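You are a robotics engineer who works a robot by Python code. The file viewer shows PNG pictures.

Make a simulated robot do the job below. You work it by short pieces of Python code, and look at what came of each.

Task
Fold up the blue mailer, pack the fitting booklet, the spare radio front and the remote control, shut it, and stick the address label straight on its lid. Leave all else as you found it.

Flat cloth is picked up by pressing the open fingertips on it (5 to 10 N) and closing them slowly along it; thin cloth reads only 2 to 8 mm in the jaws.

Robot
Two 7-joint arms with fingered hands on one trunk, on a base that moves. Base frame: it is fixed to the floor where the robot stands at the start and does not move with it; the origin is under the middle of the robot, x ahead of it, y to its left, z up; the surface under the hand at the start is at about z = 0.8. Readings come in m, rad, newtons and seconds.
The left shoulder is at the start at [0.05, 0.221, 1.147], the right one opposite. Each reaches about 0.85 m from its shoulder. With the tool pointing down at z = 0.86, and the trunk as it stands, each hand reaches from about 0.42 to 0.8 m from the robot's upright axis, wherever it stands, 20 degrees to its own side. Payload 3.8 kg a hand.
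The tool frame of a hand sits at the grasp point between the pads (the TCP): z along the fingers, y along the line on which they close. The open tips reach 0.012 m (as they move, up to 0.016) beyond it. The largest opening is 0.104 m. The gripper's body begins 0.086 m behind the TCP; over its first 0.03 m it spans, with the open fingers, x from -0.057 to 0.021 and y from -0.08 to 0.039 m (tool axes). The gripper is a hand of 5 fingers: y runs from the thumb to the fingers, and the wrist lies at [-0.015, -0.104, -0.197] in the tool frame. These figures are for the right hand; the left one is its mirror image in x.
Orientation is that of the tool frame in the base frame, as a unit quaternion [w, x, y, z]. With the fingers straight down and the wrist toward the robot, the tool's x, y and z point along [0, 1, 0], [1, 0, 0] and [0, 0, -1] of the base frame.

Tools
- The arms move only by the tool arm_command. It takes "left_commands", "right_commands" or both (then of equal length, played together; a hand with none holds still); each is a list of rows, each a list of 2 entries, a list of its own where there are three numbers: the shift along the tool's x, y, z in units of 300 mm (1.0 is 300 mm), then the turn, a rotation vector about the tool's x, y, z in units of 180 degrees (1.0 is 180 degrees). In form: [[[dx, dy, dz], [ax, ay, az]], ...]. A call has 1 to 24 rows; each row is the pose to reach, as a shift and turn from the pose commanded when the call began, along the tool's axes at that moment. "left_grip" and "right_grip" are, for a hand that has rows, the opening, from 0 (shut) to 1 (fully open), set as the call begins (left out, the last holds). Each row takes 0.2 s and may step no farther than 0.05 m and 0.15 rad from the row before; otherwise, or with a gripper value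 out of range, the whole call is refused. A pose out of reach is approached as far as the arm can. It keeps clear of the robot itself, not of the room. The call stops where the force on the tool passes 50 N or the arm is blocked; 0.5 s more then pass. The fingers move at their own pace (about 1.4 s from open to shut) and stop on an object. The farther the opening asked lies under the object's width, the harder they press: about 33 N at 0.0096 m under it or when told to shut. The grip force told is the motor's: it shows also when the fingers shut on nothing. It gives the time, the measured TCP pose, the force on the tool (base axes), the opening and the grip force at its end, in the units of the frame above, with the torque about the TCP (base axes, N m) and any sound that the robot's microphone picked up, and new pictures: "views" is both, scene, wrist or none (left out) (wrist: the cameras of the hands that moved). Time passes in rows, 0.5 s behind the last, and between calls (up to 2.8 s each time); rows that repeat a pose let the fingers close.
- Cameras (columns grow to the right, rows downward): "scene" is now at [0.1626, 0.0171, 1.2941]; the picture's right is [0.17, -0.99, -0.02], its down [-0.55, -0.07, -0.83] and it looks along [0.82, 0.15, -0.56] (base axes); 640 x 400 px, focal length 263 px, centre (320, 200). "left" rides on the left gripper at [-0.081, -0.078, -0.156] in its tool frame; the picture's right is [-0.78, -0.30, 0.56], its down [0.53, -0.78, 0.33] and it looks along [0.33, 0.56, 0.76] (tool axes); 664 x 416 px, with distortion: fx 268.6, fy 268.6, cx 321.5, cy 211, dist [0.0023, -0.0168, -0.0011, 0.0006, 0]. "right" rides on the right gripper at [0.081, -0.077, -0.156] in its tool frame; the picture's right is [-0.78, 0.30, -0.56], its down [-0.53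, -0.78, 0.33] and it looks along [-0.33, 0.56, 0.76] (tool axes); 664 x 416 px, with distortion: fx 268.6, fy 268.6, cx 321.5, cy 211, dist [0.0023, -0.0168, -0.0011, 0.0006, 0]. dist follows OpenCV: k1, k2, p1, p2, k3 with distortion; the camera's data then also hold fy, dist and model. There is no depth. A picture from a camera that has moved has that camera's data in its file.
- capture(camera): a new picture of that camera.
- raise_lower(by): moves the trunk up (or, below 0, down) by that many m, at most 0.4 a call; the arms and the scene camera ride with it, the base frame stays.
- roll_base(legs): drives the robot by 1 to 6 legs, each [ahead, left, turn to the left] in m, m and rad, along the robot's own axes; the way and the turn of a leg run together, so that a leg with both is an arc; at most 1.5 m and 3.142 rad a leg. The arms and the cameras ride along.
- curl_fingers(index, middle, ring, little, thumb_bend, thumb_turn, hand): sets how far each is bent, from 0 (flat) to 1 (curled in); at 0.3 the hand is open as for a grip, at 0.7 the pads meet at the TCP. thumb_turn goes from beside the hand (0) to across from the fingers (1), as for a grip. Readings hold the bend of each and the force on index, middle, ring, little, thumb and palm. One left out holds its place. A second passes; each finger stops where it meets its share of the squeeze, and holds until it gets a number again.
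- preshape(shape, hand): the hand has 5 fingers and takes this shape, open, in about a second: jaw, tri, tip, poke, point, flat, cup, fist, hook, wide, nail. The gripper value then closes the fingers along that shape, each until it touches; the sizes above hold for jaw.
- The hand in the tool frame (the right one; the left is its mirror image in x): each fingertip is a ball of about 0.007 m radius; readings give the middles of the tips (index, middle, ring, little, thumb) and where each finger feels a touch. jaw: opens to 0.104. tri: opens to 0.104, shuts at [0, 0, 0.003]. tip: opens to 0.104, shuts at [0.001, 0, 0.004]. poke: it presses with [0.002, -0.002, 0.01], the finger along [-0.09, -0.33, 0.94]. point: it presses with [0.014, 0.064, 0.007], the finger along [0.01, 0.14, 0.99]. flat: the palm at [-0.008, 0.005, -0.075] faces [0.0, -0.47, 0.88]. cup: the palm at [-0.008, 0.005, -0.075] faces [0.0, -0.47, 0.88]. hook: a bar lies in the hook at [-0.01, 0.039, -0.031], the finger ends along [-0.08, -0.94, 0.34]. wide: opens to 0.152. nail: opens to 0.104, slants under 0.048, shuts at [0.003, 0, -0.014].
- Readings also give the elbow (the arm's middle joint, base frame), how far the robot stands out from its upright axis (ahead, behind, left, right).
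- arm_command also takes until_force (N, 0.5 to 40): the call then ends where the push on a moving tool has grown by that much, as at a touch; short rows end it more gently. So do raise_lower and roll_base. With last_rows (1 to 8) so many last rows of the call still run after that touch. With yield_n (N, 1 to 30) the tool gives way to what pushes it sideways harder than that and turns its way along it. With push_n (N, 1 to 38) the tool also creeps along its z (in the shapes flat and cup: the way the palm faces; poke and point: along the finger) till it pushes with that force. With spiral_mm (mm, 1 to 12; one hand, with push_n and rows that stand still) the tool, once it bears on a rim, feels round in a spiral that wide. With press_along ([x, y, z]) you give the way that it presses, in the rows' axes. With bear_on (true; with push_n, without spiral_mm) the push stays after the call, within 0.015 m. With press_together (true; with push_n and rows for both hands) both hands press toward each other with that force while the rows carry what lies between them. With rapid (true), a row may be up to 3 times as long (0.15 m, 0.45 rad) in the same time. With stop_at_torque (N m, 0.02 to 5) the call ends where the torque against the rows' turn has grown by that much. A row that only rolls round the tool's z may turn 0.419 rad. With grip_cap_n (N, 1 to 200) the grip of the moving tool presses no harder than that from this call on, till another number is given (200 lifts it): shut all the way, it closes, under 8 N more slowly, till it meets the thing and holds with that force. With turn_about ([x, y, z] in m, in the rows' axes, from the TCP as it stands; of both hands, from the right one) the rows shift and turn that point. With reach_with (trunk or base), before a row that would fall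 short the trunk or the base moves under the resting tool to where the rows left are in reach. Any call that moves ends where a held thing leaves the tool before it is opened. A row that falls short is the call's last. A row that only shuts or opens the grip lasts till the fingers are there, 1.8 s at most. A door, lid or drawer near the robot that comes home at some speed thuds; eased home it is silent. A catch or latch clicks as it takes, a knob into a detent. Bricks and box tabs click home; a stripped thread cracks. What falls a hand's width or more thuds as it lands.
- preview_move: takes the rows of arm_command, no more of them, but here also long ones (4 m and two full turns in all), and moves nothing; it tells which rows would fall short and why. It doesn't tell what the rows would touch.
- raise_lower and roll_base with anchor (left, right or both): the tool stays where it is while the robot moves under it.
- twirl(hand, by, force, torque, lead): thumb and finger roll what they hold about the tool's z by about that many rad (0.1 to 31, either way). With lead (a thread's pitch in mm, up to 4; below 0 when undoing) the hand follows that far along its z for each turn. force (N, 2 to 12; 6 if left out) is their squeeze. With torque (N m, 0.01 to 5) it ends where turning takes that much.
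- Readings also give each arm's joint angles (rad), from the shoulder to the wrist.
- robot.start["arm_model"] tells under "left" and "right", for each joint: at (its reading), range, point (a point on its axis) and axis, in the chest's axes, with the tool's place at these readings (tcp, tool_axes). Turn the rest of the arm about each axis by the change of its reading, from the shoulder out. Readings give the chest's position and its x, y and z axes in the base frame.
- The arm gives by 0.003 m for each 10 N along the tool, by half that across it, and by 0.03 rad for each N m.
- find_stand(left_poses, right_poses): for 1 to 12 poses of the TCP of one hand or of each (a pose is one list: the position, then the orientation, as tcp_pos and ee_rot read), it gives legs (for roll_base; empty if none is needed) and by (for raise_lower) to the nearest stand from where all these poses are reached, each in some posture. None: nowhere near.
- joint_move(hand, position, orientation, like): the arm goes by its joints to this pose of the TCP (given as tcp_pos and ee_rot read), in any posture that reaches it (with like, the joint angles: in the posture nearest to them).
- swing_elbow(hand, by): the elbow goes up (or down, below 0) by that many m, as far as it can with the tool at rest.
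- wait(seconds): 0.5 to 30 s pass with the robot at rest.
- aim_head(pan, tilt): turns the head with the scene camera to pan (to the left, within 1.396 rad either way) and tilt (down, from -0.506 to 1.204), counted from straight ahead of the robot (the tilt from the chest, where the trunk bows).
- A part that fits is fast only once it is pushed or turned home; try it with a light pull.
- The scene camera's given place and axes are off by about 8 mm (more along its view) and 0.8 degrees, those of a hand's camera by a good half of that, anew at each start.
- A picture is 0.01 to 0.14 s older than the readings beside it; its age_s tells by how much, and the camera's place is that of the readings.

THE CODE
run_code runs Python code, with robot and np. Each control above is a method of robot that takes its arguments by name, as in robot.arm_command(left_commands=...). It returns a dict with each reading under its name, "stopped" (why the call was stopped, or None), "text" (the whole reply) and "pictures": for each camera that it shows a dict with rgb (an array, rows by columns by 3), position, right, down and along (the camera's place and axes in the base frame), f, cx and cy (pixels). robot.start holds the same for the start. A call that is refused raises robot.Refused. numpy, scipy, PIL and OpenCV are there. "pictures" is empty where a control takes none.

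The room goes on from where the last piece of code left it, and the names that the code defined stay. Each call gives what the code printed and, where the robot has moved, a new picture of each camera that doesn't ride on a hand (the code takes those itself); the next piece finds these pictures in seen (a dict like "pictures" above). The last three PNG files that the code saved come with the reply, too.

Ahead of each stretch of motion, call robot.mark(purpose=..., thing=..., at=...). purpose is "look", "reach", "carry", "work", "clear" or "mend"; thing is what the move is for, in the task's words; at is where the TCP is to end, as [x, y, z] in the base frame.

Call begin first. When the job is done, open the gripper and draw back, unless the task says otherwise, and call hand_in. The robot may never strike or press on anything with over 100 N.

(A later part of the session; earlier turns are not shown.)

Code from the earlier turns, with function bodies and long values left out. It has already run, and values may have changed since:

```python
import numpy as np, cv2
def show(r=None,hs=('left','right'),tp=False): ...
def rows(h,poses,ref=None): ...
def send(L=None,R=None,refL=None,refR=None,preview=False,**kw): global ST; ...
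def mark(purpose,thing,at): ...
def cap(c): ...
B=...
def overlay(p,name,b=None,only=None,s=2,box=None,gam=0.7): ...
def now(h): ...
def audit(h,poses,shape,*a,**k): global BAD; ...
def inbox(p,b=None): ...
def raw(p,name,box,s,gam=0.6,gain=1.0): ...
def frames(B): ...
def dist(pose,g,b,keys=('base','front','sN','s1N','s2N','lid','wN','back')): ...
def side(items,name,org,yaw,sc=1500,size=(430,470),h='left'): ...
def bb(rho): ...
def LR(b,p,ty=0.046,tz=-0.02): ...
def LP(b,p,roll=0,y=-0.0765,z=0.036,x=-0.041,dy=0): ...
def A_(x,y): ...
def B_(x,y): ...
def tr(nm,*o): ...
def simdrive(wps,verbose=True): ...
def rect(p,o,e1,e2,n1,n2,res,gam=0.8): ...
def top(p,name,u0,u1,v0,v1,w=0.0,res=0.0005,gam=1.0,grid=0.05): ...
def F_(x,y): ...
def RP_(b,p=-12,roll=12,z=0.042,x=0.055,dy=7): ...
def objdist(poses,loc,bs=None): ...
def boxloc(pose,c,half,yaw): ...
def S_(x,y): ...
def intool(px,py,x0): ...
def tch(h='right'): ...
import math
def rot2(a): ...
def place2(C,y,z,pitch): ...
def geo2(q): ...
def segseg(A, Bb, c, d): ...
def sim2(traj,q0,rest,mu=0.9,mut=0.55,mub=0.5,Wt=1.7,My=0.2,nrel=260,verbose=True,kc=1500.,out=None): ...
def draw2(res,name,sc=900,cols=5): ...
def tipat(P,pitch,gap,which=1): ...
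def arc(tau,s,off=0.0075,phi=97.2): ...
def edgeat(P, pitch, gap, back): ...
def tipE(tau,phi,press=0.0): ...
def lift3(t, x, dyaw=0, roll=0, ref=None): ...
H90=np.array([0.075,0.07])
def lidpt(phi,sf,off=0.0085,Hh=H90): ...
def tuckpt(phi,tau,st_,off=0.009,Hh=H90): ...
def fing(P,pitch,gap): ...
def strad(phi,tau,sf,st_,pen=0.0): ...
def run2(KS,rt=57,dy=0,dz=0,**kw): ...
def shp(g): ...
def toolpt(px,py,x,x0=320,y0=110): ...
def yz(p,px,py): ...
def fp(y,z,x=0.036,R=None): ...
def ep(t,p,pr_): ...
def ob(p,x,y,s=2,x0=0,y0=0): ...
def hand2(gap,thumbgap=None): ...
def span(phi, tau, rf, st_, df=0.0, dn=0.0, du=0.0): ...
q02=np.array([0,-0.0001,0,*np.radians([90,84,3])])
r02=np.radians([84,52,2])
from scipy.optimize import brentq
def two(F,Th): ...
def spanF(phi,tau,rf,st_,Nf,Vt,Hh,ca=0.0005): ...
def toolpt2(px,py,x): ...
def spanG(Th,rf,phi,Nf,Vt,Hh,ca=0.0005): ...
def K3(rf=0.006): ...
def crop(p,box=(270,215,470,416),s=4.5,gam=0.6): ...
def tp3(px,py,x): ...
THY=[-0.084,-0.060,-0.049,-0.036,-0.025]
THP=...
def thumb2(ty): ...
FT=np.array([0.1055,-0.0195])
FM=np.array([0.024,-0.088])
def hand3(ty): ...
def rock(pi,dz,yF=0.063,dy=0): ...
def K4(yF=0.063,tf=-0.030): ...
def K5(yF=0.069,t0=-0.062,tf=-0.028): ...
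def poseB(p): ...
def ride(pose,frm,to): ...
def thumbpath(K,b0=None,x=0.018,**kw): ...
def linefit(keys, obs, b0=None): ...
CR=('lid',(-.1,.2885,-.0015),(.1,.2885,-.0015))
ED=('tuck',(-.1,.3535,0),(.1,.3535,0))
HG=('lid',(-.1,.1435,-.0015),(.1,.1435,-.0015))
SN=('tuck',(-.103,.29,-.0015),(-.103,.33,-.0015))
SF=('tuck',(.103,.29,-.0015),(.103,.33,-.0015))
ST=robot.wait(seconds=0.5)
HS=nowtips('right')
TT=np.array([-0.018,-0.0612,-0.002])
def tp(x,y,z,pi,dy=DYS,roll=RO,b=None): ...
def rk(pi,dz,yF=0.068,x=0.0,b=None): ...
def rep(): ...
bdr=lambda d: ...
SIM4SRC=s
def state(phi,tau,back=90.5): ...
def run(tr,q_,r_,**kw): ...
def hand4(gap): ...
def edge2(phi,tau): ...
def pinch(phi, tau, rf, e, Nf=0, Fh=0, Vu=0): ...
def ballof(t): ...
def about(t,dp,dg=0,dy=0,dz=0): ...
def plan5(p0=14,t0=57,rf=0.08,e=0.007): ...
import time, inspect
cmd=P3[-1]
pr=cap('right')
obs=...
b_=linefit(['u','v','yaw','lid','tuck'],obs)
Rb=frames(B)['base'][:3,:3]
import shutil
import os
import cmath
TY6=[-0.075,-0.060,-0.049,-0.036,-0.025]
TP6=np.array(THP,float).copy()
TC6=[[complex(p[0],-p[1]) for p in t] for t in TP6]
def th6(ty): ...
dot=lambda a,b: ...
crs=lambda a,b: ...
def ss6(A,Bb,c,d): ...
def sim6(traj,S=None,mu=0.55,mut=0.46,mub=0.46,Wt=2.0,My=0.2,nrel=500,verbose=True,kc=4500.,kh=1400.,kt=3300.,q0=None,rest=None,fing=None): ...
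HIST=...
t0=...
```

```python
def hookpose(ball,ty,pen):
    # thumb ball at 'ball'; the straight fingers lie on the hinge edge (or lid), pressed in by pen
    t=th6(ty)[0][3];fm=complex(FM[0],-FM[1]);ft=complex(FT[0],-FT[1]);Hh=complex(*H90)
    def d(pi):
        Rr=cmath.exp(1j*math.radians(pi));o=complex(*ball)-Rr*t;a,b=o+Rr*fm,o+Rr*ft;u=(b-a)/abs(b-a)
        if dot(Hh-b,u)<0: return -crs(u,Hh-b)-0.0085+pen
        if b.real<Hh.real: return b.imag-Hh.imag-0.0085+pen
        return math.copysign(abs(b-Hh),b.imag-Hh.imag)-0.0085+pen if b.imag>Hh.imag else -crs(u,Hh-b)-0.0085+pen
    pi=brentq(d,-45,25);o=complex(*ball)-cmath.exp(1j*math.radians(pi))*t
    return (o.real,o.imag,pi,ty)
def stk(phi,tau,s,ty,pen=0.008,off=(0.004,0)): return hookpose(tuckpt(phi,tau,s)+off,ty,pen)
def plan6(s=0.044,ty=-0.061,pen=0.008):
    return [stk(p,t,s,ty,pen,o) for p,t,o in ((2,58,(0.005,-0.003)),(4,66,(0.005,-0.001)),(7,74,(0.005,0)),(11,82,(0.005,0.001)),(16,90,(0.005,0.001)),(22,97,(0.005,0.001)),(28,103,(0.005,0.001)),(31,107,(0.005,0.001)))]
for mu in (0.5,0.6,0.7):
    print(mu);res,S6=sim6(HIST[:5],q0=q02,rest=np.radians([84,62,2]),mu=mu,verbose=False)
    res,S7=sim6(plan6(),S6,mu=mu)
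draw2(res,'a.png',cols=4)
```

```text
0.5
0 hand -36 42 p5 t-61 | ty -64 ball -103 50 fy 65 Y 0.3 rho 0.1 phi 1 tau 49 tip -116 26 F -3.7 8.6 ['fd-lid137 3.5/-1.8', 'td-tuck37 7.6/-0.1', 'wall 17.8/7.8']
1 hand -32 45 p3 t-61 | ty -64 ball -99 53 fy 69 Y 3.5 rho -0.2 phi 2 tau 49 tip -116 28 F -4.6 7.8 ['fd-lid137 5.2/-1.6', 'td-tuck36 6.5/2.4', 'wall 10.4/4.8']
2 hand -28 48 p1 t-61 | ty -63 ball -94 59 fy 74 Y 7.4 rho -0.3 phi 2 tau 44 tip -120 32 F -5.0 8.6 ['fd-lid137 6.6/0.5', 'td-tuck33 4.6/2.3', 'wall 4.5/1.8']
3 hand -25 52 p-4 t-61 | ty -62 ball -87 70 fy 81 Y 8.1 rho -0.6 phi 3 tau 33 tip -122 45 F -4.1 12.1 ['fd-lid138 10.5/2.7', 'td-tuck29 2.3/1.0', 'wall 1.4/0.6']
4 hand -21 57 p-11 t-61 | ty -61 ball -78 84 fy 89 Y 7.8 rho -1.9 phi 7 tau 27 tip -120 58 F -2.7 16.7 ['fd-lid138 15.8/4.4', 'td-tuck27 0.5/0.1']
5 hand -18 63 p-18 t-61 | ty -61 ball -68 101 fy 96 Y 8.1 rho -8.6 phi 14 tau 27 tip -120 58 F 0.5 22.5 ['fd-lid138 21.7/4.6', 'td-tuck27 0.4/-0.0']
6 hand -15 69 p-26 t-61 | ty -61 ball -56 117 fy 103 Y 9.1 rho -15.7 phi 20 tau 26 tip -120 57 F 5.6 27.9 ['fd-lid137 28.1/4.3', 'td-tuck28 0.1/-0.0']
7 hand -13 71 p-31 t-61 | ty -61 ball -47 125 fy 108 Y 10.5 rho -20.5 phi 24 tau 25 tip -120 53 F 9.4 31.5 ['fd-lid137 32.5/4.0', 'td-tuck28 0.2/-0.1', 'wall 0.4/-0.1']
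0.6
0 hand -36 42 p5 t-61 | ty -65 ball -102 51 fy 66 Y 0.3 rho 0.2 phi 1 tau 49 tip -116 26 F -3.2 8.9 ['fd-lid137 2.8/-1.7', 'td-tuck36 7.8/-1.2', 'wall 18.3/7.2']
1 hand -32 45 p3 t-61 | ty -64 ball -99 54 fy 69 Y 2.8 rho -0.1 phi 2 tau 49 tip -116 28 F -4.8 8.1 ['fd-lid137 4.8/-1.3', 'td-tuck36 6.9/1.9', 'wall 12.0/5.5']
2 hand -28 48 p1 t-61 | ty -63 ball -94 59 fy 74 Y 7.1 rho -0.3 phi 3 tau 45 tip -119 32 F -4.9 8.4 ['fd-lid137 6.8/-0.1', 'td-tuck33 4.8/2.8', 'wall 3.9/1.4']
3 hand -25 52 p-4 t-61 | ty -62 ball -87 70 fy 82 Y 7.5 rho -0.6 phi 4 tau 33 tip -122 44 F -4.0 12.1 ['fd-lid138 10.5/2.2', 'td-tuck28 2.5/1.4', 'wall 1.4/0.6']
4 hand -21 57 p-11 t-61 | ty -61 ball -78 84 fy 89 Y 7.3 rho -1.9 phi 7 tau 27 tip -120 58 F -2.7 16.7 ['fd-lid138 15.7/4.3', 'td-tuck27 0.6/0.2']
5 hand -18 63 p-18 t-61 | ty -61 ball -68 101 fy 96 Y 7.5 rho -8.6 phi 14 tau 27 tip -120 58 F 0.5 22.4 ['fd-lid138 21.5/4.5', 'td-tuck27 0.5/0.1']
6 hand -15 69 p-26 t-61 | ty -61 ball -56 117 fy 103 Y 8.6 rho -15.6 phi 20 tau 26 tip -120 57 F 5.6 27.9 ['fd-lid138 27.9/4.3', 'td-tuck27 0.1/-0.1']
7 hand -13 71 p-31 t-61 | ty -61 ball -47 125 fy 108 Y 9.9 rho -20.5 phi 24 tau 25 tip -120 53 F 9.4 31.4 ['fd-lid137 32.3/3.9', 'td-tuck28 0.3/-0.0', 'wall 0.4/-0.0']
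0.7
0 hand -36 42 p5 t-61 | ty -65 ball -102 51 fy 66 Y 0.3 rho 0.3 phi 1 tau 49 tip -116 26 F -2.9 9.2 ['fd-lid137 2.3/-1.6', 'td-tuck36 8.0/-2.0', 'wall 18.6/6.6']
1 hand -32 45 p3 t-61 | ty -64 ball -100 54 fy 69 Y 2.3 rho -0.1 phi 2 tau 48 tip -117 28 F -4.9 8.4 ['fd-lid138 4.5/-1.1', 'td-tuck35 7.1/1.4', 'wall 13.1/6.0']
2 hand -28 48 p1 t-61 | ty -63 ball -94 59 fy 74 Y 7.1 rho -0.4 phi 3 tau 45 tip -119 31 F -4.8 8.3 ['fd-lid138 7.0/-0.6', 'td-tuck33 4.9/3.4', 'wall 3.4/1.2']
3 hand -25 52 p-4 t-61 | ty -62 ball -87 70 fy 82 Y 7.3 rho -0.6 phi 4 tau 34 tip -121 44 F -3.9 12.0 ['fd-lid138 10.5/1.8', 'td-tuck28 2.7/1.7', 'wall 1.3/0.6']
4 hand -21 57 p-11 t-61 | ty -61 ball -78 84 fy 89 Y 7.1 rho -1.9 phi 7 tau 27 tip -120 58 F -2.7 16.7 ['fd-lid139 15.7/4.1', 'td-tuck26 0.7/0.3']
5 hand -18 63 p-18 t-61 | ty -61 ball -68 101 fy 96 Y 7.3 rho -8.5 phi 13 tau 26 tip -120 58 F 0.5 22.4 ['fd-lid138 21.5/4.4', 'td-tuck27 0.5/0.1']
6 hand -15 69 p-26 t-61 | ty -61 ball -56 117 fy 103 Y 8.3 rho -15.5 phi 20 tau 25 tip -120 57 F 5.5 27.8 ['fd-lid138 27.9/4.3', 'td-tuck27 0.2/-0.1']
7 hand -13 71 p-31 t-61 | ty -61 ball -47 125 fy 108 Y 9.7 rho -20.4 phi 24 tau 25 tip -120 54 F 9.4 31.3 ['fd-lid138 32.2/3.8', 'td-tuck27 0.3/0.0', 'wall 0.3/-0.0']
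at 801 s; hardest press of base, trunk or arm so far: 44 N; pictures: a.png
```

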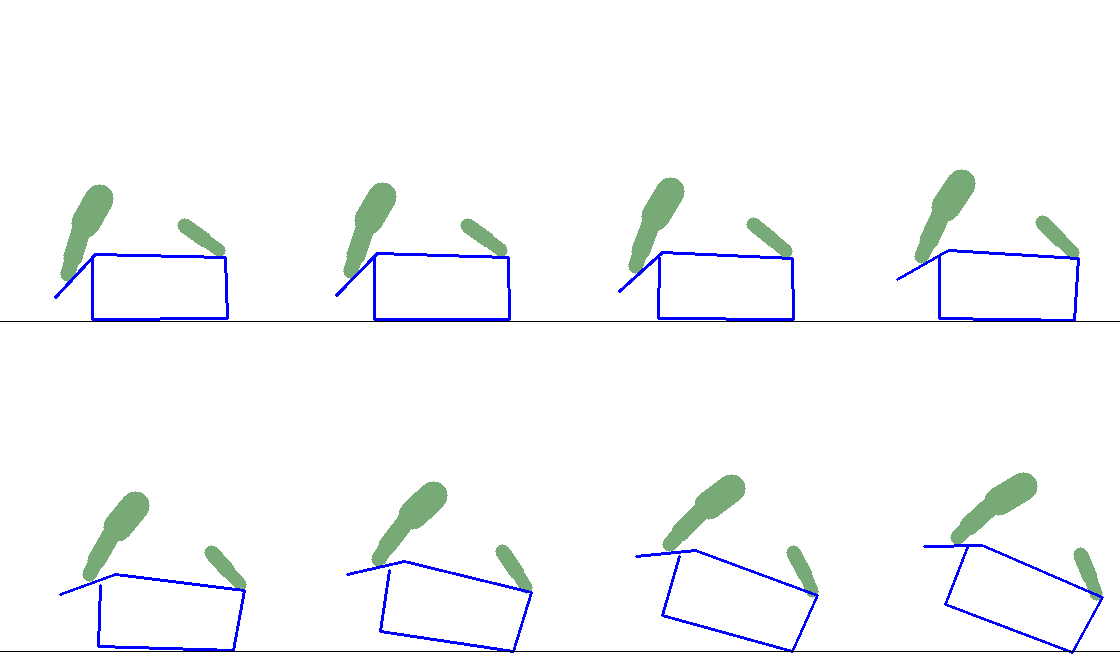

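```python
S6SRC=inspect.getsource(sim6)
s=S6SRC.replace("m=[3e4,3e4,900,500,350,35.]","m=[6e4,6e4,1800,1200,1500,120.]").replace("0.004-D,mub,9000.)","0.004-D,mub,kw_)").replace("fing=None)","fing=None,kw_=40000.,wy=-0.0755)").replace("complex(-0.0755,","complex(wy,").replace("150*max(0,q[3]","400*max(0,q[3]").replace("nrel=500","nrel=900")
exec(s);S6SRC2=s
for mu,mub,wy in ((0.5,0.46,-0.0755),(0.55,0.6,-0.0755),(0.55,0.8,-0.0755),(0.55,0.6,-0.0745)):
    print(mu,mub,wy);res,S6=sim6(HIST[:3],q0=q02,rest=np.radians([84,62,2]),mu=mu,mub=mub,wy=wy,verbose=False);res,S6=sim6(HIST[3:],S6,mu=mu,mub=mub,wy=wy)
    res,S7=sim6([rock(p,dz,0.065)+(ty,) for p,dz,ty in ((6,0.015,-0.061),(6,0.015,-0.053),(4,0.015,-0.053),(4,0.015,-0.045),(2,0.015,-0.045),(2,0.015,-0.038))],S6,mu=mu,mub=mub,wy=wy)
```

```text
0.5 0.46 -0.0755
0 hand -41 38 p2 t-61 | ty -66 ball -105 58 fy 66 Y 0.0 rho 0.7 phi 1 tau 35 tip -126 38 F -0.3 17.8 ['fd-lid138 4.2/-1.5', 'td-tuck33 12.3/-6.1', 'wall 26.5/12.2']
1 hand -39 33 p6 t-61 | ty -67 ball -106 49 fy 64 Y 0.3 rho 0.7 phi 1 tau 44 tip -120 30 F -2.7 17.9 ['fd-lid136 3.3/-1.7', 'td-tuck40 13.6/-6.8', 'wall 40.4/18.6']
2 hand -36 29 p8 t-61 | ty -68 ball -107 42 fy 62 Y 0.7 rho 0.8 phi 1 tau 50 tip -115 26 F -5.0 17.9 ['fd-lid134 2.6/-1.3', 'td-tuck45 14.8/-7.4', 'wall 54.2/24.0']
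0 hand -38 33 p6 t-61 | ty -66 ball -106 46 fy 63 Y 0.7 rho 0.2 phi 2 tau 50 tip -116 28 F -4.9 15.3 ['fd-lid134 6.5/-2.2', 'td-tuck44 11.4/-1.7', 'wall 33.6/15.4']
1 hand -38 33 p6 t-53 | ty -60 ball -103 42 fy 60 Y 1.0 rho 0.5 phi 2 tau 55 tip -112 25 F -7.8 18.0 ['fd-lid131 4.9/-2.4', 'td-tuck44 16.3/-4.2', 'wall 51.8/19.1']
2 hand -39 37 p4 t-53 | ty -57 ball -101 46 fy 60 Y 2.3 rho -0.0 phi 3 tau 55 tip -112 25 F -8.3 15.8 ['fd-lid129 8.6/-3.0', 'td-tuck42 13.8/1.4', 'wall 42.3/19.4']
3 hand -39 37 p4 t-45 | ty -50 ball -94 45 fy 60 Y 9.1 rho 0.1 phi 2 tau 55 tip -111 25 F -8.7 16.7 ['fd-lid122 8.2/-4.1', 'td-tuck42 15.8/1.0', 'wall 45.2/18.5']
4 hand -40 40 p2 t-45 | ty -49 ball -92 48 fy 61 Y 9.9 rho -0.3 phi 3 tau 55 tip -111 26 F -7.7 14.4 ['fd-lid122 11.6/-4.1', 'td-tuck41 11.6/5.3', 'wall 25.7/11.8']
5 hand -40 40 p2 t-38 | ty -43 ball -86 48 fy 61 Y 15.4 rho -0.2 phi 3 tau 56 tip -111 26 F -7.8 14.8 ['fd-lid116 11.9/-6.0', 'td-tuck41 13.4/6.2', 'wall 29.0/12.6']
0.55 0.6 -0.0755
0 hand -41 38 p2 t-61 | ty -66 ball -105 58 fy 66 Y 0.0 rho 0.7 phi 1 tau 34 tip -126 38 F -0.2 18.0 ['fd-lid138 3.9/-1.0', 'td-tuck33 12.4/-6.8', 'wall 27.1/12.5']
1 hand -39 33 p6 t-61 | ty -67 ball -106 50 fy 64 Y 0.3 rho 0.8 phi 1 tau 44 tip -120 31 F -2.4 18.3 ['fd-lid136 2.7/-1.5', 'td-tuck39 14.1/-7.7', 'wall 43.1/20.9']
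2 hand -36 29 p8 t-61 | ty -68 ball -107 42 fy 63 Y 0.8 rho 0.9 phi 1 tau 49 tip -116 27 F -4.7 18.2 ['fd-lid134 2.0/-1.1', 'td-tuck45 15.2/-8.3', 'wall 57.0/26.0']
0 hand -38 33 p6 t-61 | ty -66 ball -106 47 fy 63 Y 0.8 rho 0.3 phi 2 tau 48 tip -117 28 F -4.8 15.5 ['fd-lid134 6.1/-2.3', 'td-tuck43 11.8/-1.8', 'wall 45.4/27.2']
1 hand -38 33 p6 t-53 | ty -61 ball -104 43 fy 60 Y 1.1 rho 0.5 phi 1 tau 52 tip -114 25 F -8.1 18.3 ['fd-lid131 4.5/-2.4', 'td-tuck43 17.0/-4.0', 'wall 60.9/28.2']
2 hand -39 37 p4 t-53 | ty -57 ball -101 46 fy 60 Y 2.7 rho 0.1 phi 2 tau 52 tip -114 25 F -8.5 16.2 ['fd-lid129 8.1/-3.7', 'td-tuck41 14.8/1.7', 'wall 55.4/32.0']
3 hand -39 37 p4 t-45 | ty -50 ball -94 45 fy 59 Y 9.9 rho 0.2 phi 2 tau 52 tip -114 25 F -8.9 17.0 ['fd-lid121 7.4/-4.1', 'td-tuck42 16.4/0.9', 'wall 58.1/30.9']
4 hand -40 40 p2 t-45 | ty -49 ball -93 49 fy 61 Y 10.7 rho -0.2 phi 3 tau 51 tip -114 27 F -7.8 14.7 ['fd-lid121 10.8/-4.4', 'td-tuck40 12.3/5.2', 'wall 37.9/22.7']
5 hand -40 40 p2 t-38 | ty -43 ball -86 48 fy 61 Y 16.6 rho -0.1 phi 2 tau 52 tip -114 26 F -8.0 15.2 ['fd-lid115 10.9/-6.0', 'td-tuck40 14.0/5.9', 'wall 39.8/22.3']
0.55 0.8 -0.0755
0 hand -41 38 p2 t-61 | ty -66 ball -105 58 fy 66 Y 0.0 rho 0.7 phi 1 tau 34 tip -126 38 F -0.2 18.0 ['fd-lid138 3.9/-1.0', 'td-tuck33 12.4/-6.8', 'wall 27.1/12.5']
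1 hand -39 33 p6 t-61 | ty -67 ball -106 50 fy 64 Y 0.3 rho 0.8 phi 1 tau 44 tip -120 31 F -2.4 18.3 ['fd-lid136 2.7/-1.5', 'td-tuck39 14.1/-7.7', 'wall 43.1/20.9']
2 hand -36 29 p8 t-61 | ty -68 ball -107 42 fy 63 Y 0.8 rho 0.9 phi 1 tau 49 tip -116 27 F -4.7 18.2 ['fd-lid134 2.0/-1.1', 'td-tuck45 15.2/-8.3', 'wall 57.0/26.0']
0 hand -38 33 p6 t-61 | ty -66 ball -107 47 fy 63 Y 0.8 rho 0.3 phi 2 tau 48 tip -117 28 F -4.9 15.5 ['fd-lid134 6.2/-2.5', 'td-tuck43 11.9/-1.5', 'wall 47.2/29.5']
1 hand -38 33 p6 t-53 | ty -61 ball -104 43 fy 60 Y 1.1 rho 0.5 phi 1 tau 52 tip -114 25 F -8.2 18.3 ['fd-lid131 4.5/-2.5', 'td-tuck43 17.1/-3.8', 'wall 62.7/30.2']
2 hand -39 37 p4 t-53 | ty -57 ball -101 46 fy 60 Y 2.9 rho 0.1 phi 2 tau 51 tip -114 26 F -8.5 16.2 ['fd-lid128 8.1/-3.8', 'td-tuck41 14.8/1.9', 'wall 57.0/33.9']
3 hand -39 37 p4 t-45 | ty -50 ball -94 45 fy 59 Y 10.2 rho 0.2 phi 2 tau 52 tip -114 25 F -8.9 17.0 ['fd-lid121 7.4/-4.1', 'td-tuck42 16.4/1.0', 'wall 59.7/32.8']
4 hand -40 40 p2 t-45 | ty -49 ball -93 49 fy 61 Y 11.4 rho -0.2 phi 2 tau 49 tip -116 27 F -7.8 14.7 ['fd-lid121 10.7/-5.3', 'td-tuck40 12.8/6.2', 'wall 47.8/33.9']
5 hand -40 40 p2 t-38 | ty -42 ball -86 48 fy 61 Y 18.0 rho -0.1 phi 2 tau 49 tip -116 27 F -8.0 15.2 ['fd-lid114 10.5/-5.8', 'td-tuck40 13.7/6.1', 'wall 49.3/33.3']
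0.55 0.6 -0.0745
0 hand -41 38 p2 t-61 | ty -66 ball -104 57 fy 66 Y 0.0 rho 0.6 phi 1 tau 36 tip -125 36 F -0.2 17.4 ['fd-lid138 4.5/-1.2', 'td-tuck33 11.4/-6.3', 'wall 25.1/10.8']
1 hand -39 33 p6 t-61 | ty -67 ball -105 49 fy 65 Y 0.2 rho 0.7 phi 1 tau 45 tip -119 28 F -2.1 17.4 ['fd-lid137 3.5/-1.9', 'td-tuck39 12.8/-7.0', 'wall 40.5/18.5']
2 hand -36 29 p8 t-61 | ty -67 ball -106 41 fy 63 Y 0.6 rho 0.7 phi 1 tau 51 tip -114 24 F -4.2 17.3 ['fd-lid135 2.8/-1.6', 'td-tuck44 13.6/-7.5', 'wall 53.9/23.0']
0 hand -38 33 p6 t-61 | ty -66 ball -105 46 fy 63 Y 0.6 rho 0.1 phi 1 tau 50 tip -115 26 F -4.4 14.5 ['fd-lid134 7.1/-2.9', 'td-tuck42 10.6/-0.6', 'wall 44.5/26.7']
1 hand -38 33 p6 t-53 | ty -60 ball -102 42 fy 60 Y 0.9 rho 0.4 phi 1 tau 55 tip -111 22 F -7.5 17.2 ['fd-lid131 5.4/-3.0', 'td-tuck43 15.6/-3.1', 'wall 60.4/26.9']
2 hand -39 37 p4 t-53 | ty -57 ball -100 45 fy 61 Y 2.5 rho -0.1 phi 2 tau 54 tip -112 23 F -7.9 14.8 ['fd-lid129 9.4/-3.9', 'td-tuck41 12.9/3.0', 'wall 53.9/31.3']
3 hand -39 37 p4 t-45 | ty -50 ball -93 44 fy 60 Y 9.3 rho 0.0 phi 2 tau 54 tip -112 23 F -8.3 15.7 ['fd-lid122 8.8/-4.9', 'td-tuck41 14.9/2.6', 'wall 56.8/30.0']
4 hand -40 40 p2 t-45 | ty -49 ball -92 48 fy 61 Y 10.0 rho -0.3 phi 2 tau 54 tip -112 24 F -7.2 13.7 ['fd-lid122 11.7/-4.8', 'td-tuck39 11.1/6.1', 'wall 36.3/21.8']
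5 hand -40 40 p2 t-38 | ty -43 ball -86 48 fy 61 Y 15.2 rho -0.2 phi 2 tau 54 tip -112 24 F -7.6 14.3 ['fd-lid117 11.7/-6.4', 'td-tuck39 13.2/6.8', 'wall 38.5/21.2']
at 801 s; hardest press of base, trunk or arm so far: 44 N; pictures: none, as the robot has not moved
```

```python
def pad6(ty,e):
    t,_=th6(ty);d=(t[3]-t[2])/abs(t[3]-t[2]);return t[3]-e*d+0.0095*d*1j
def edgepose(phi,tau,ty,e,dz,gap=0.001):
    # flap's edge on the thumb's pad; flat fingers on the lid, pressed dz in
    E=complex(*edge2(phi,tau))-gap;p=pad6(ty,e);ft=complex(FT[0],-FT[1]);L=abs(ft-p)
    rf=brentq(lambda r:abs(complex(*lidpt(phi,0.145-r,0.0085-dz))-E)-L,-0.05,0.14);Fp=complex(*lidpt(phi,0.145-rf,0.0085-dz))
    Rr=(Fp-E)/(ft-p);Rr/=abs(Rr);o=E-Rr*p;return (o.real,o.imag,math.degrees(cmath.phase(Rr)),ty),rf
def rock6(t,dp=0,dy=0,dz=0,ty=None):
    ft=complex(FT[0],-FT[1]);P=complex(t[0],t[1])+cmath.exp(1j*math.radians(t[2]))*ft+complex(dy,dz);o=P-cmath.exp(1j*math.radians(t[2]+dp))*ft;return (o.real,o.imag,t[2]+dp,t[3] if ty is None else ty)
print(pad6(-0.06,0.007))
for ty0 in (-0.061,-0.052):
  for dz in (0.008,0.016):
    t0_,rf=edgepose(2,42,ty0,0.007,0.0);print('ty',ty0,'dz',dz,'rf',round(rf,4),np.round(t0_,3))
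    t1=rock6(t0_,0,0,-dz*0.8);t1=rock6(t1,-math.degrees(dz*0.1/0.16))
    tr=[t0_,t1]+[t1[:3]+(t,) for t in np.linspace(ty0,-0.025,5)[1:]]
    res,S7=sim6(tr,q0=state(2,42),rest=np.radians([84,75,42]),mu=0.5,mub=0.5,My=0.24)
draw2(res,'a.png',cols=6)
```

```text
(-0.048910863467132075+0.00603497843307917j)
ty -0.061 dz 0.008 rf 0.0474 [-0.071  0.038 12.858 -0.061]
0 hand -71 38 p13 t-61 | ty -61 ball -131 28 fy 28 Y 0.0 rho -0.0 phi 4 tau 42 tip -121 39 F -0.5 0.9 ['fd-lid97 1.1/-0.0', 'td-tuck65 0.6/0.2']
1 hand -71 32 p13 t-61 | ty -61 ball -131 26 fy 28 Y 0.1 rho -0.1 phi 3 tau 42 tip -121 35 F -1.5 4.6 ['fd-lid97 4.5/1.6', 'td-tuck65 0.1/-0.1', 'wall 0.9/-0.1']
2 hand -71 32 p13 t-52 | ty -53 ball -122 25 fy 28 Y 0.2 rho -0.2 phi 4 tau 48 tip -115 34 F -1.6 4.7 ['fd-lid96 7.1/-2.3', 'td-tuck65 4.7/1.5']
3 hand -71 32 p13 t-43 | ty -45 ball -112 26 fy 29 Y 0.1 rho -0.3 phi 6 tau 57 tip -107 35 F -0.5 5.4 ['fd-lid95 9.7/-4.8', 'td-tuck65 7.3/1.2']
4 hand -71 32 p13 t-34 | ty -36 ball -102 27 fy 30 Y 0.1 rho -0.3 phi 9 tau 67 tip -99 37 F -0.2 6.4 ['fd-lid94 12.3/-5.3', 'td-tuck65 8.8/0.3']
5 hand -71 32 p13 t-25 | ty -28 ball -95 30 fy 30 Y 0.1 rho -0.4 phi 11 tau 75 tip -94 39 F -1.0 7.5 ['fd-lid94 15.2/-5.5', 'td-tuck65 11.2/-1.7', 'wall 2.3/1.1']
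ty -0.061 dz 0.016 rf 0.0474 [-0.071  0.038 12.858 -0.061]
0 hand -71 38 p13 t-61 | ty -61 ball -131 28 fy 28 Y 0.0 rho -0.0 phi 4 tau 42 tip -121 39 F -0.5 0.9 ['fd-lid97 1.1/-0.0', 'td-tuck65 0.6/0.2']
1 hand -71 26 p12 t-61 | ty -61 ball -130 24 fy 28 Y 0.2 rho -0.2 phi 3 tau 42 tip -121 35 F -2.5 9.1 ['fd-lid97 8.6/2.2', 'td-tuck65 0.7/-0.3', 'wall 2.9/-0.5']
2 hand -71 26 p12 t-52 | ty -53 ball -122 22 fy 28 Y 0.5 rho -0.4 phi 3 tau 48 tip -117 32 F -3.3 8.6 ['fd-lid96 11.7/-1.8', 'td-tuck65 6.2/2.1', 'wall 2.6/1.3']
3 hand -71 26 p12 t-43 | ty -45 ball -112 23 fy 29 Y 0.3 rho -0.5 phi 6 tau 56 tip -108 33 F -1.7 8.9 ['fd-lid95 14.3/-4.3', 'td-tuck65 8.7/1.8', 'wall 0.8/0.4']
4 hand -71 26 p12 t-34 | ty -36 ball -102 25 fy 30 Y 0.2 rho -0.5 phi 8 tau 65 tip -101 35 F -1.3 9.8 ['fd-lid95 17.0/-5.0', 'td-tuck65 10.7/0.8', 'wall 1.0/0.5']
5 hand -71 26 p12 t-25 | ty -28 ball -94 28 fy 30 Y 0.3 rho -0.6 phi 11 tau 73 tip -95 37 F -1.9 10.9 ['fm-lid76 0.8/0.1', 'fd-lid94 19.3/-5.0', 'td-tuck65 13.1/-1.3', 'wall 2.8/1.4']
ty -0.052 dz 0.008 rf 0.0554 [-0.078  0.037 13.5   -0.052]
0 hand -78 37 p13 t-52 | ty -52 ball -128 25 fy 20 Y 0.0 rho -0.0 phi 4 tau 42 tip -121 39 F -0.1 0.9 ['fd-lid89 0.9/0.1']
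1 hand -78 31 p13 t-52 | ty -52 ball -128 23 fy 20 Y 0.1 rho -0.1 phi 2 tau 42 tip -121 35 F -1.2 4.5 ['fd-lid90 4.4/1.3', 'td-tuck65 0.1/-0.0', 'wall 1.0/-0.2']
2 hand -78 31 p13 t-45 | ty -46 ball -123 23 fy 20 Y 0.2 rho -0.2 phi 3 tau 45 tip -118 34 F -1.5 4.4 ['fd-lid89 7.0/-2.5', 'td-tuck65 5.0/0.7']
3 hand -78 31 p13 t-38 | ty -40 ball -115 25 fy 21 Y 0.1 rho -0.3 phi 5 tau 52 tip -112 36 F -0.7 5.1 ['fd-lid88 9.5/-4.7', 'td-tuck65 7.4/0.5']
4 hand -78 31 p13 t-32 | ty -34 ball -108 26 fy 22 Y 0.1 rho -0.3 phi 7 tau 58 tip -107 37 F -0.4 6.0 ['fd-lid86 11.9/-5.7', 'td-tuck65 9.0/-0.2']
5 hand -78 31 p13 t-25 | ty -27 ball -101 29 fy 22 Y 0.1 rho -0.3 phi 10 tau 65 tip -101 40 F -0.1 7.1 ['fd-lid86 14.4/-6.0', 'td-tuck65 10.3/-1.4']
ty -0.052 dz 0.016 rf 0.0554 [-0.078  0.037 13.5   -0.052]
0 hand -78 37 p13 t-52 | ty -52 ball -128 25 fy 20 Y 0.0 rho -0.0 phi 4 tau 42 tip -121 39 F -0.1 0.9 ['fd-lid89 0.9/0.1']
1 hand -79 25 p13 t-52 | ty -52 ball -128 21 fy 21 Y 0.2 rho -0.2 phi 3 tau 42 tip -121 35 F -2.1 8.8 ['fd-lid90 8.6/2.1', 'td-tuck65 0.3/-0.1', 'wall 2.8/-0.5']
2 hand -79 25 p13 t-45 | ty -47 ball -123 21 fy 20 Y 0.5 rho -0.4 phi 3 tau 44 tip -119 34 F -3.1 8.3 ['fd-lid89 11.4/-1.9', 'td-tuck65 6.3/1.0', 'wall 2.3/1.1']
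3 hand -79 25 p13 t-38 | ty -40 ball -115 22 fy 21 Y 0.3 rho -0.4 phi 5 tau 50 tip -113 34 F -1.7 8.6 ['fd-lid88 14.0/-4.6', 'td-tuck65 8.9/1.1']
4 hand -79 25 p13 t-32 | ty -34 ball -107 24 fy 23 Y 0.2 rho -0.4 phi 7 tau 57 tip -107 36 F -0.5 9.1 ['fd-lid87 16.5/-6.3', 'td-tuck65 10.9/0.3']
5 hand -79 25 p13 t-25 | ty -28 ball -100 27 fy 23 Y 0.1 rho -0.5 phi 9 tau 63 tip -102 38 F -0.0 10.1 ['fd-lid87 18.9/-6.6', 'td-tuck65 12.1/-1.0']
at 801 s; hardest press of base, trunk or arm so far: 44 N; pictures: a.png
```

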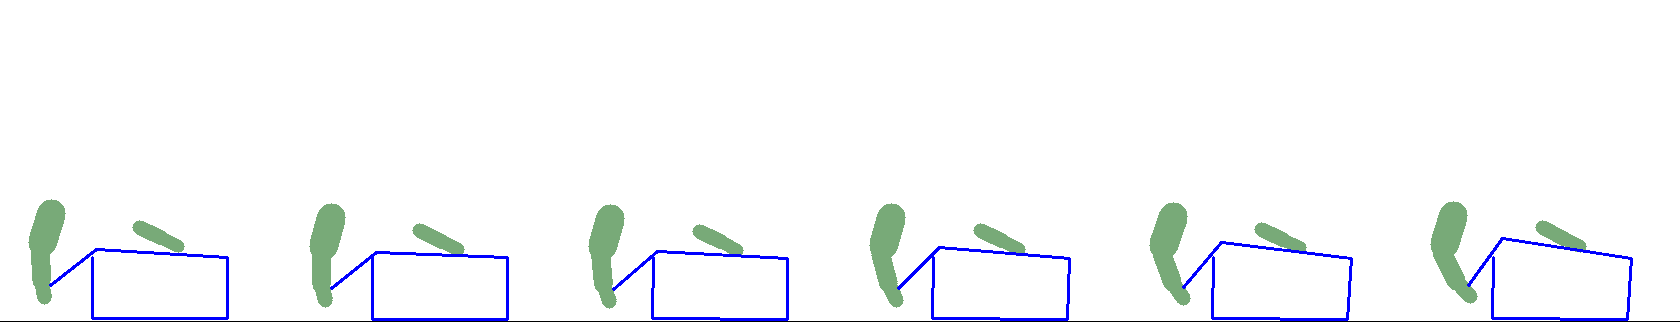

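```python
mark('work','blue mailer tuck flap',cmd[0])
ST=robot.wait(seconds=12);show(hs=('right',));rep();print(ST['right_bend'])
```

```text
t 813.4 stopped: None []
  right [0.1293 0.0316 0.0472] [117.    7.4   6.9] F [ 2.  -5.  24.1] gap 0.1567 ff [0.1, 0.2, 3.4, 0.0, 17.9, 0.0] elb [ 0.44 -0.3   0.26] [('right_mean force', [-1.08, -5.85, 23.85]), ('right_touch', [None, None, [-0.0344, 0.0956, -0.0194], None, [-0.0304, -0.0659, -0.0079]])]
  tips [[-0.0017, 0.0672, 0.0787], [0.0215, 0.0604, 0.0773], [0.0321, -0.1043, 0.0443]] thumb tool [-0.0299 -0.0704 -0.0113] touch [[0.0227, 0.0593, 0.0728], [0.0317, -0.0994, 0.0414]] Fbox [ 0.  -5.4 24.1]
[0.0, 0.0, 0.0, 0.0, 0.13, 1.0]
at 813 s; hardest press of base, trunk or arm so far: 44 N; pictures: scene
```

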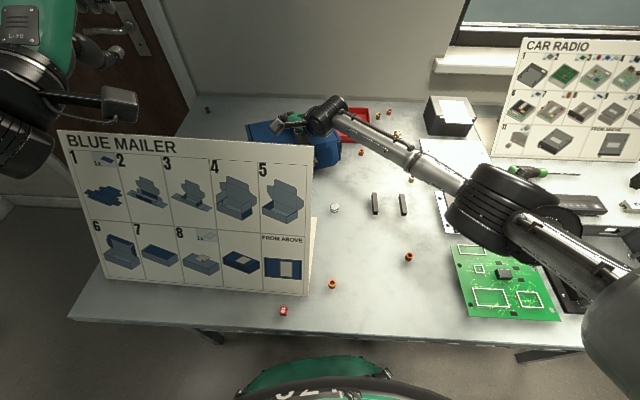

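```python
import copy
res,S6=sim6(HIST,q0=q02,rest=np.radians([84,62,2]),mu=0.6,mub=0.5,verbose=False)
yF=0.027
TR=[rock(p,dz,y)+(ty,) for p,dz,y,ty in ((3,0.008,0.065,-0.061),(-3,0.002,0.062,-0.061),(-4,0.0,0.045,-0.061),(-2,0.001,yF,-0.061),(-2,0.001,yF,-0.068),(5,0.004,yF,-0.068),(12.5,0.008,yF,-0.068))]
CL=[TR[-1][:3]+(t,) for t in (-0.058,-0.048,-0.038,-0.028)]
for tr_,lr in ((34,70),(40,62),(46,75)):
    print('rest',tr_,lr);S=copy.deepcopy(S6);S['rest'][2]=math.radians(tr_);S['rest'][1]=math.radians(lr)
    res,S7=sim6(TR+CL,S,mu=0.55,mub=0.5,My=0.24)
draw2(res,'a.png',cols=6)
```

```text
rest 34 70
0 hand -39 46 p3 t-61 | ty -63 ball -103 53 fy 64 Y 1.0 rho -0.2 phi 3 tau 50 tip -115 29 F -2.8 7.0 ['fd-lid134 5.8/-2.3', 'td-tuck39 4.9/2.6', 'wall 7.8/3.8']
1 hand -44 63 p-3 t-61 | ty -61 ball -103 70 fy 64 Y 0.7 rho -0.0 phi 5 tau 41 tip -123 43 F 1.0 1.7 ['fd-lid133 1.8/-0.9']
2 hand -62 66 p-4 t-61 | ty -61 ball -121 75 fy 46 Y 0.7 rho 0.0 phi 5 tau 41 tip -123 43 F 0.9 1.4 ['fd-lid116 1.4/-0.8']
3 hand -79 62 p-2 t-61 | ty -61 ball -137 69 fy 30 Y 0.7 rho 0.0 phi 4 tau 41 tip -123 42 F 1.7 2.6 ['fd-lid99 2.7/-1.5']
4 hand -79 62 p-2 t-68 | ty -68 ball -144 77 fy 30 Y 0.7 rho 0.0 phi 4 tau 41 tip -123 42 F 1.7 2.6 ['fd-lid99 2.7/-1.5']
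5 hand -76 46 p5 t-68 | ty -68 ball -142 54 fy 30 Y 0.7 rho 0.0 phi 2 tau 41 tip -122 34 F 1.5 3.4 ['fd-lid100 3.5/-1.4', 'wall 0.0/-0.0']
6 hand -72 29 p12 t-68 | ty -68 ball -137 30 fy 30 Y 0.7 rho -0.0 phi 2 tau 40 tip -122 35 F 1.3 5.9 ['fd-lid100 5.9/-1.0', 'wall 0.7/-0.3']
7 hand -72 29 p12 t-58 | ty -59 ball -128 23 fy 28 Y 0.8 rho 0.0 phi 2 tau 45 tip -120 32 F -0.2 6.6 ['fd-lid99 6.5/-3.5', 'td-tuck65 3.9/-0.3', 'wall 6.5/3.3']
8 hand -72 29 p12 t-48 | ty -50 ball -118 23 fy 28 Y 0.9 rho -0.3 phi 4 tau 52 tip -113 30 F -1.0 6.1 ['fd-lid97 10.5/-5.7', 'td-tuck65 8.2/2.0']
9 hand -72 29 p12 t-38 | ty -40 ball -108 25 fy 29 Y 0.9 rho -0.3 phi 7 tau 64 tip -105 32 F -0.6 7.4 ['fd-lid96 13.5/-6.2', 'td-tuck65 9.9/0.8']
10 hand -72 29 p12 t-28 | ty -30 ball -97 28 fy 30 Y 0.8 rho -0.4 phi 10 tau 76 tip -95 36 F -0.2 8.7 ['fd-lid96 15.8/-4.8', 'td-tuck65 9.7/-0.2']
rest 40 62
0 hand -39 46 p3 t-61 | ty -63 ball -103 53 fy 65 Y 1.0 rho -0.2 phi 3 tau 53 tip -113 28 F -2.3 6.8 ['fd-lid134 5.9/-2.0', 'td-tuck40 4.2/2.3', 'wall 5.7/2.8']
1 hand -44 63 p-3 t-61 | ty -61 ball -103 71 fy 64 Y 0.7 rho 0.0 phi 7 tau 48 tip -119 45 F 1.2 2.1 ['fd-lid133 1.9/-1.1', 'td-tuck36 0.3/-0.1']
2 hand -62 66 p-4 t-61 | ty -61 ball -119 76 fy 48 Y 0.6 rho 0.0 phi 9 tau 47 tip -121 52 F 1.9 2.5 ['fd-lid117 2.7/-1.5']
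3 hand -79 62 p-2 t-61 | ty -61 ball -136 70 fy 31 Y -2.8 rho 0.1 phi 8 tau 47 tip -120 48 F 2.8 3.8 ['fd-lid104 4.1/-2.3']
4 hand -79 62 p-2 t-68 | ty -68 ball -142 78 fy 31 Y -2.8 rho 0.1 phi 8 tau 47 tip -120 48 F 2.8 3.8 ['fd-lid104 4.1/-2.3']
5 hand -76 46 p5 t-68 | ty -68 ball -141 55 fy 31 Y -2.8 rho 0.0 phi 5 tau 47 tip -119 39 F 2.7 4.4 ['fd-lid104 4.7/-2.3']
6 hand -72 29 p12 t-68 | ty -68 ball -136 30 fy 31 Y -2.8 rho 0.0 phi 3 tau 47 tip -118 31 F 2.6 5.7 ['fd-lid104 5.9/-2.4', 'wall 0.2/-0.1']
7 hand -72 29 p12 t-58 | ty -59 ball -127 24 fy 29 Y -2.5 rho 0.1 phi 3 tau 50 tip -116 29 F 0.2 7.0 ['fd-lid102 6.0/-3.3', 'td-tuck65 3.4/-1.1', 'wall 8.8/4.4']
8 hand -72 29 p12 t-48 | ty -50 ball -118 23 fy 29 Y -2.5 rho -0.2 phi 4 tau 59 tip -108 27 F -0.5 6.4 ['fd-lid101 10.0/-4.7', 'td-tuck65 6.6/1.6']
9 hand -72 29 p12 t-38 | ty -40 ball -108 25 fy 29 Y -2.5 rho -0.3 phi 7 tau 71 tip -99 29 F -0.7 7.4 ['fd-lid101 12.5/-4.8', 'td-tuck65 8.2/0.7']
10 hand -72 29 p12 t-28 | ty -32 ball -101 26 fy 28 Y -2.2 rho -0.5 phi 8 tau 76 tip -94 29 F -2.0 7.4 ['fd-lid99 16.9/-8.9', 'td-tuck65 15.4/-1.4', 'wall 13.5/6.4']
rest 46 75
0 hand -39 46 p3 t-61 | ty -63 ball -102 52 fy 65 Y 1.0 rho -0.2 phi 3 tau 54 tip -113 28 F -2.2 6.7 ['fd-lid134 5.9/-1.7', 'td-tuck40 3.8/2.1', 'wall 7.7/3.8']
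1 hand -44 63 p-3 t-61 | ty -61 ball -104 70 fy 64 Y 0.7 rho -0.0 phi 3 tau 53 tip -113 29 F 1.0 1.5 ['fd-lid133 1.6/-0.9', 'wall 0.1/0.0']
2 hand -62 66 p-4 t-61 | ty -61 ball -121 74 fy 46 Y 0.8 rho 0.0 phi 3 tau 53 tip -113 29 F 0.6 0.9 ['fd-lid116 0.9/-0.5', 'wall 0.2/0.0']
3 hand -79 62 p-2 t-61 | ty -61 ball -138 69 fy 29 Y 0.7 rho 0.0 phi 3 tau 52 tip -114 29 F 1.3 2.1 ['fd-lid99 2.1/-1.2', 'wall 0.5/-0.3']
4 hand -79 62 p-2 t-68 | ty -68 ball -145 77 fy 29 Y 0.7 rho 0.0 phi 3 tau 52 tip -114 29 F 1.3 2.1 ['fd-lid99 2.1/-1.2', 'wall 0.5/-0.3']
5 hand -76 46 p5 t-68 | ty -68 ball -143 54 fy 29 Y 0.7 rho -0.0 phi 3 tau 52 tip -114 29 F 1.0 4.0 ['fd-lid99 4.1/-0.8', 'wall 1.0/-0.5']
6 hand -72 29 p12 t-68 | ty -68 ball -137 30 fy 29 Y 0.7 rho -0.1 phi 3 tau 51 tip -115 29 F 0.7 6.4 ['fd-lid99 6.5/-0.4', 'wall 1.6/-0.8']
7 hand -72 29 p12 t-58 | ty -58 ball -125 23 fy 29 Y 0.7 rho -0.1 phi 3 tau 51 tip -115 29 F 0.7 6.4 ['fd-lid99 6.5/-0.4', 'wall 1.6/-0.8']
8 hand -72 29 p12 t-48 | ty -50 ball -118 23 fy 29 Y 0.9 rho -0.3 phi 4 tau 55 tip -111 28 F -0.5 6.1 ['fd-lid98 9.7/-4.3', 'td-tuck65 6.1/1.8', 'wall 1.6/0.8']
9 hand -72 29 p12 t-38 | ty -40 ball -107 25 fy 29 Y 0.8 rho -0.3 phi 7 tau 67 tip -102 29 F -0.1 7.0 ['fd-lid97 12.7/-5.0', 'td-tuck65 8.1/1.4']
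10 hand -72 29 p12 t-28 | ty -31 ball -98 27 fy 29 Y 0.9 rho -0.4 phi 9 tau 77 tip -94 32 F -0.8 8.0 ['fd-lid97 15.7/-5.0', 'td-tuck65 10.6/0.0', 'wall 2.0/1.0']
at 813 s; hardest press of base, trunk or arm so far: 44 N; pictures: a.png
```

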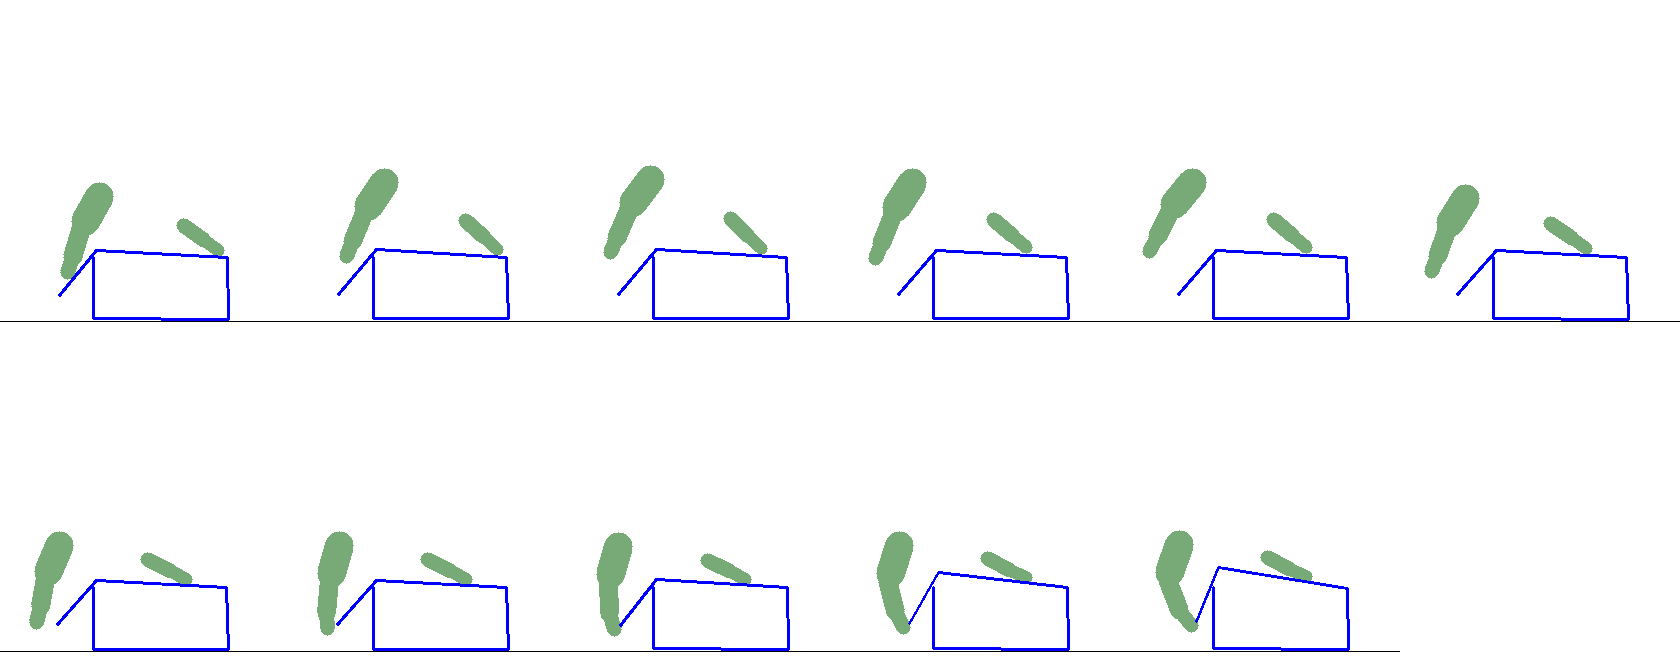

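```python
T1=[rk(5.5,0.012,0.065),rk(2,0.007,0.064),rk(-2,0.002,0.060),rk(-3,0.0,0.048),rk(-2,0.0,0.035),rk(0,0.001,0.026),rk(2,0.002,0.025)]
T2=[rk(6,0.005,0.026),rk(10,0.007,0.027),rk(13,0.008,0.027)]
HS0=HS.copy();HS0[4]=TT
S,q2=audit('right',T1+T2,HS0,bs=[dict(B,tuck=45)]*10,other=now('left'));print(BAD)
for p in T1+T2: print(inbox(p[0]+p[1]@TT).round(4),(p[0]+p[1]@np.array([0.081,-0.077,-0.156])).round(3),(p[0]+p[1]@np.array([-0.015,-0.104,-0.197])).round(3))
r=robot.preview_move(right_commands=rows('right',T1+T2,cmd));print(r['text'])
```

```text
right err 0.000 {'front': (0.012, 'thumbtip', 0), 'back': (0.0, 'f1tip', 0), 'lid': (-0.008, 'f2tip', 8), 'tuck': (-0.01, 'thumbtip', 1), 'table': (0.008, 'thumbtip', 9)} min|j6| 0.70 limit j2 0.56 q [ 0.91  0.35 -1.08  1.25  0.46 -0.7   0.72]
[]
[ 0.02   -0.0976  0.0319] [ 0.12  -0.078  0.198] [ 0.223 -0.06   0.222]
[ 0.0215 -0.1002  0.0469] [ 0.118 -0.072  0.214] [ 0.221 -0.052  0.24 ]
[ 0.0233 -0.1052  0.0634] [ 0.117 -0.066  0.232] [ 0.218 -0.043  0.26 ]
[ 0.0237 -0.1173  0.0683] [ 0.12  -0.075  0.237] [ 0.222 -0.051  0.265]
[ 0.0233 -0.1302  0.0654] [ 0.126 -0.09   0.234] [ 0.227 -0.067  0.262]
[ 0.0224 -0.1388  0.0586] [ 0.131 -0.103  0.226] [ 0.233 -0.081  0.254]
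[ 0.0215 -0.1392  0.0519] [ 0.132 -0.108  0.219] [ 0.235 -0.088  0.245]
[ 0.0197 -0.1363  0.0375] [ 0.134 -0.116  0.203] [ 0.238 -0.098  0.227]
[ 0.0179 -0.1327  0.0243] [ 0.135 -0.123  0.187] [ 0.24  -0.107  0.209]
[ 0.0164 -0.1303  0.015 ] [ 0.136 -0.128  0.175] [ 0.242 -0.114  0.196]
every row is in reach
right fingertips at the last pose, as now bent (base frame): [[0.816, 0.013, 0.88], [0.839, 0.023, 0.875], [0.86, 0.011, 0.872], [0.872, -0.012, 0.879], [0.839, -0.147, 0.823]]
at 813 s; hardest press of base, trunk or arm so far: 44 N; pictures: scene
```

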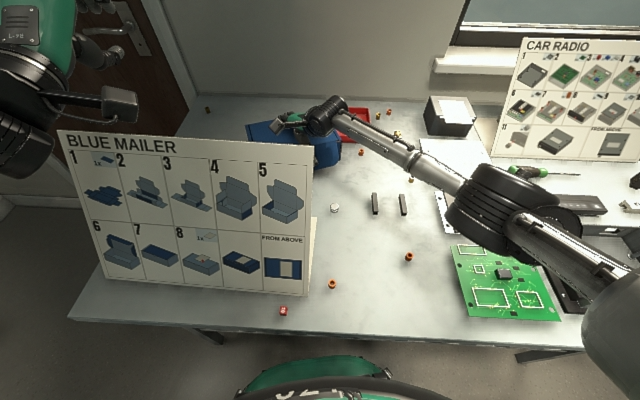

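```python
mark('reach','blue mailer tuck flap',T2[-1][0])
r=send(R=T1,refR=cmd);cmd=T1[-1];show(hs=('right',));rep()
B.update(tuck=42)
pr=cap('right');overlay(pr,'ro.png',only=['lid','tuck','front','sN','sF'])
```

```text
t 814.8 stopped: stopped in row 6 (right hand): the held thing left the tool; the commanded pose is now the measured one []
  right [0.1401 0.0174 0.0677] [117.   -2.5   7.8] F [ 0.4 -0.8  0.3] gap 0.146 ff [0.0, 0.0, 0.1, 0.0, 0.8, 0.0] elb [ 0.44 -0.3   0.28] [('right_touch', [None, None, None, None, [-0.0288, -0.055, 0.0006]])]
  tips [[0.0012, 0.0585, 0.0844], [0.0251, 0.05, 0.0844], [0.0328, -0.1097, 0.0684]] thumb tool [-0.0264 -0.0594 -0.0033] touch [[0.0341, -0.1053, 0.064]] Fbox [ 0.1 -0.9  0.3]
at 815 s; hardest press of base, trunk or arm so far: 44 N; pictures: scene, ro.png
```

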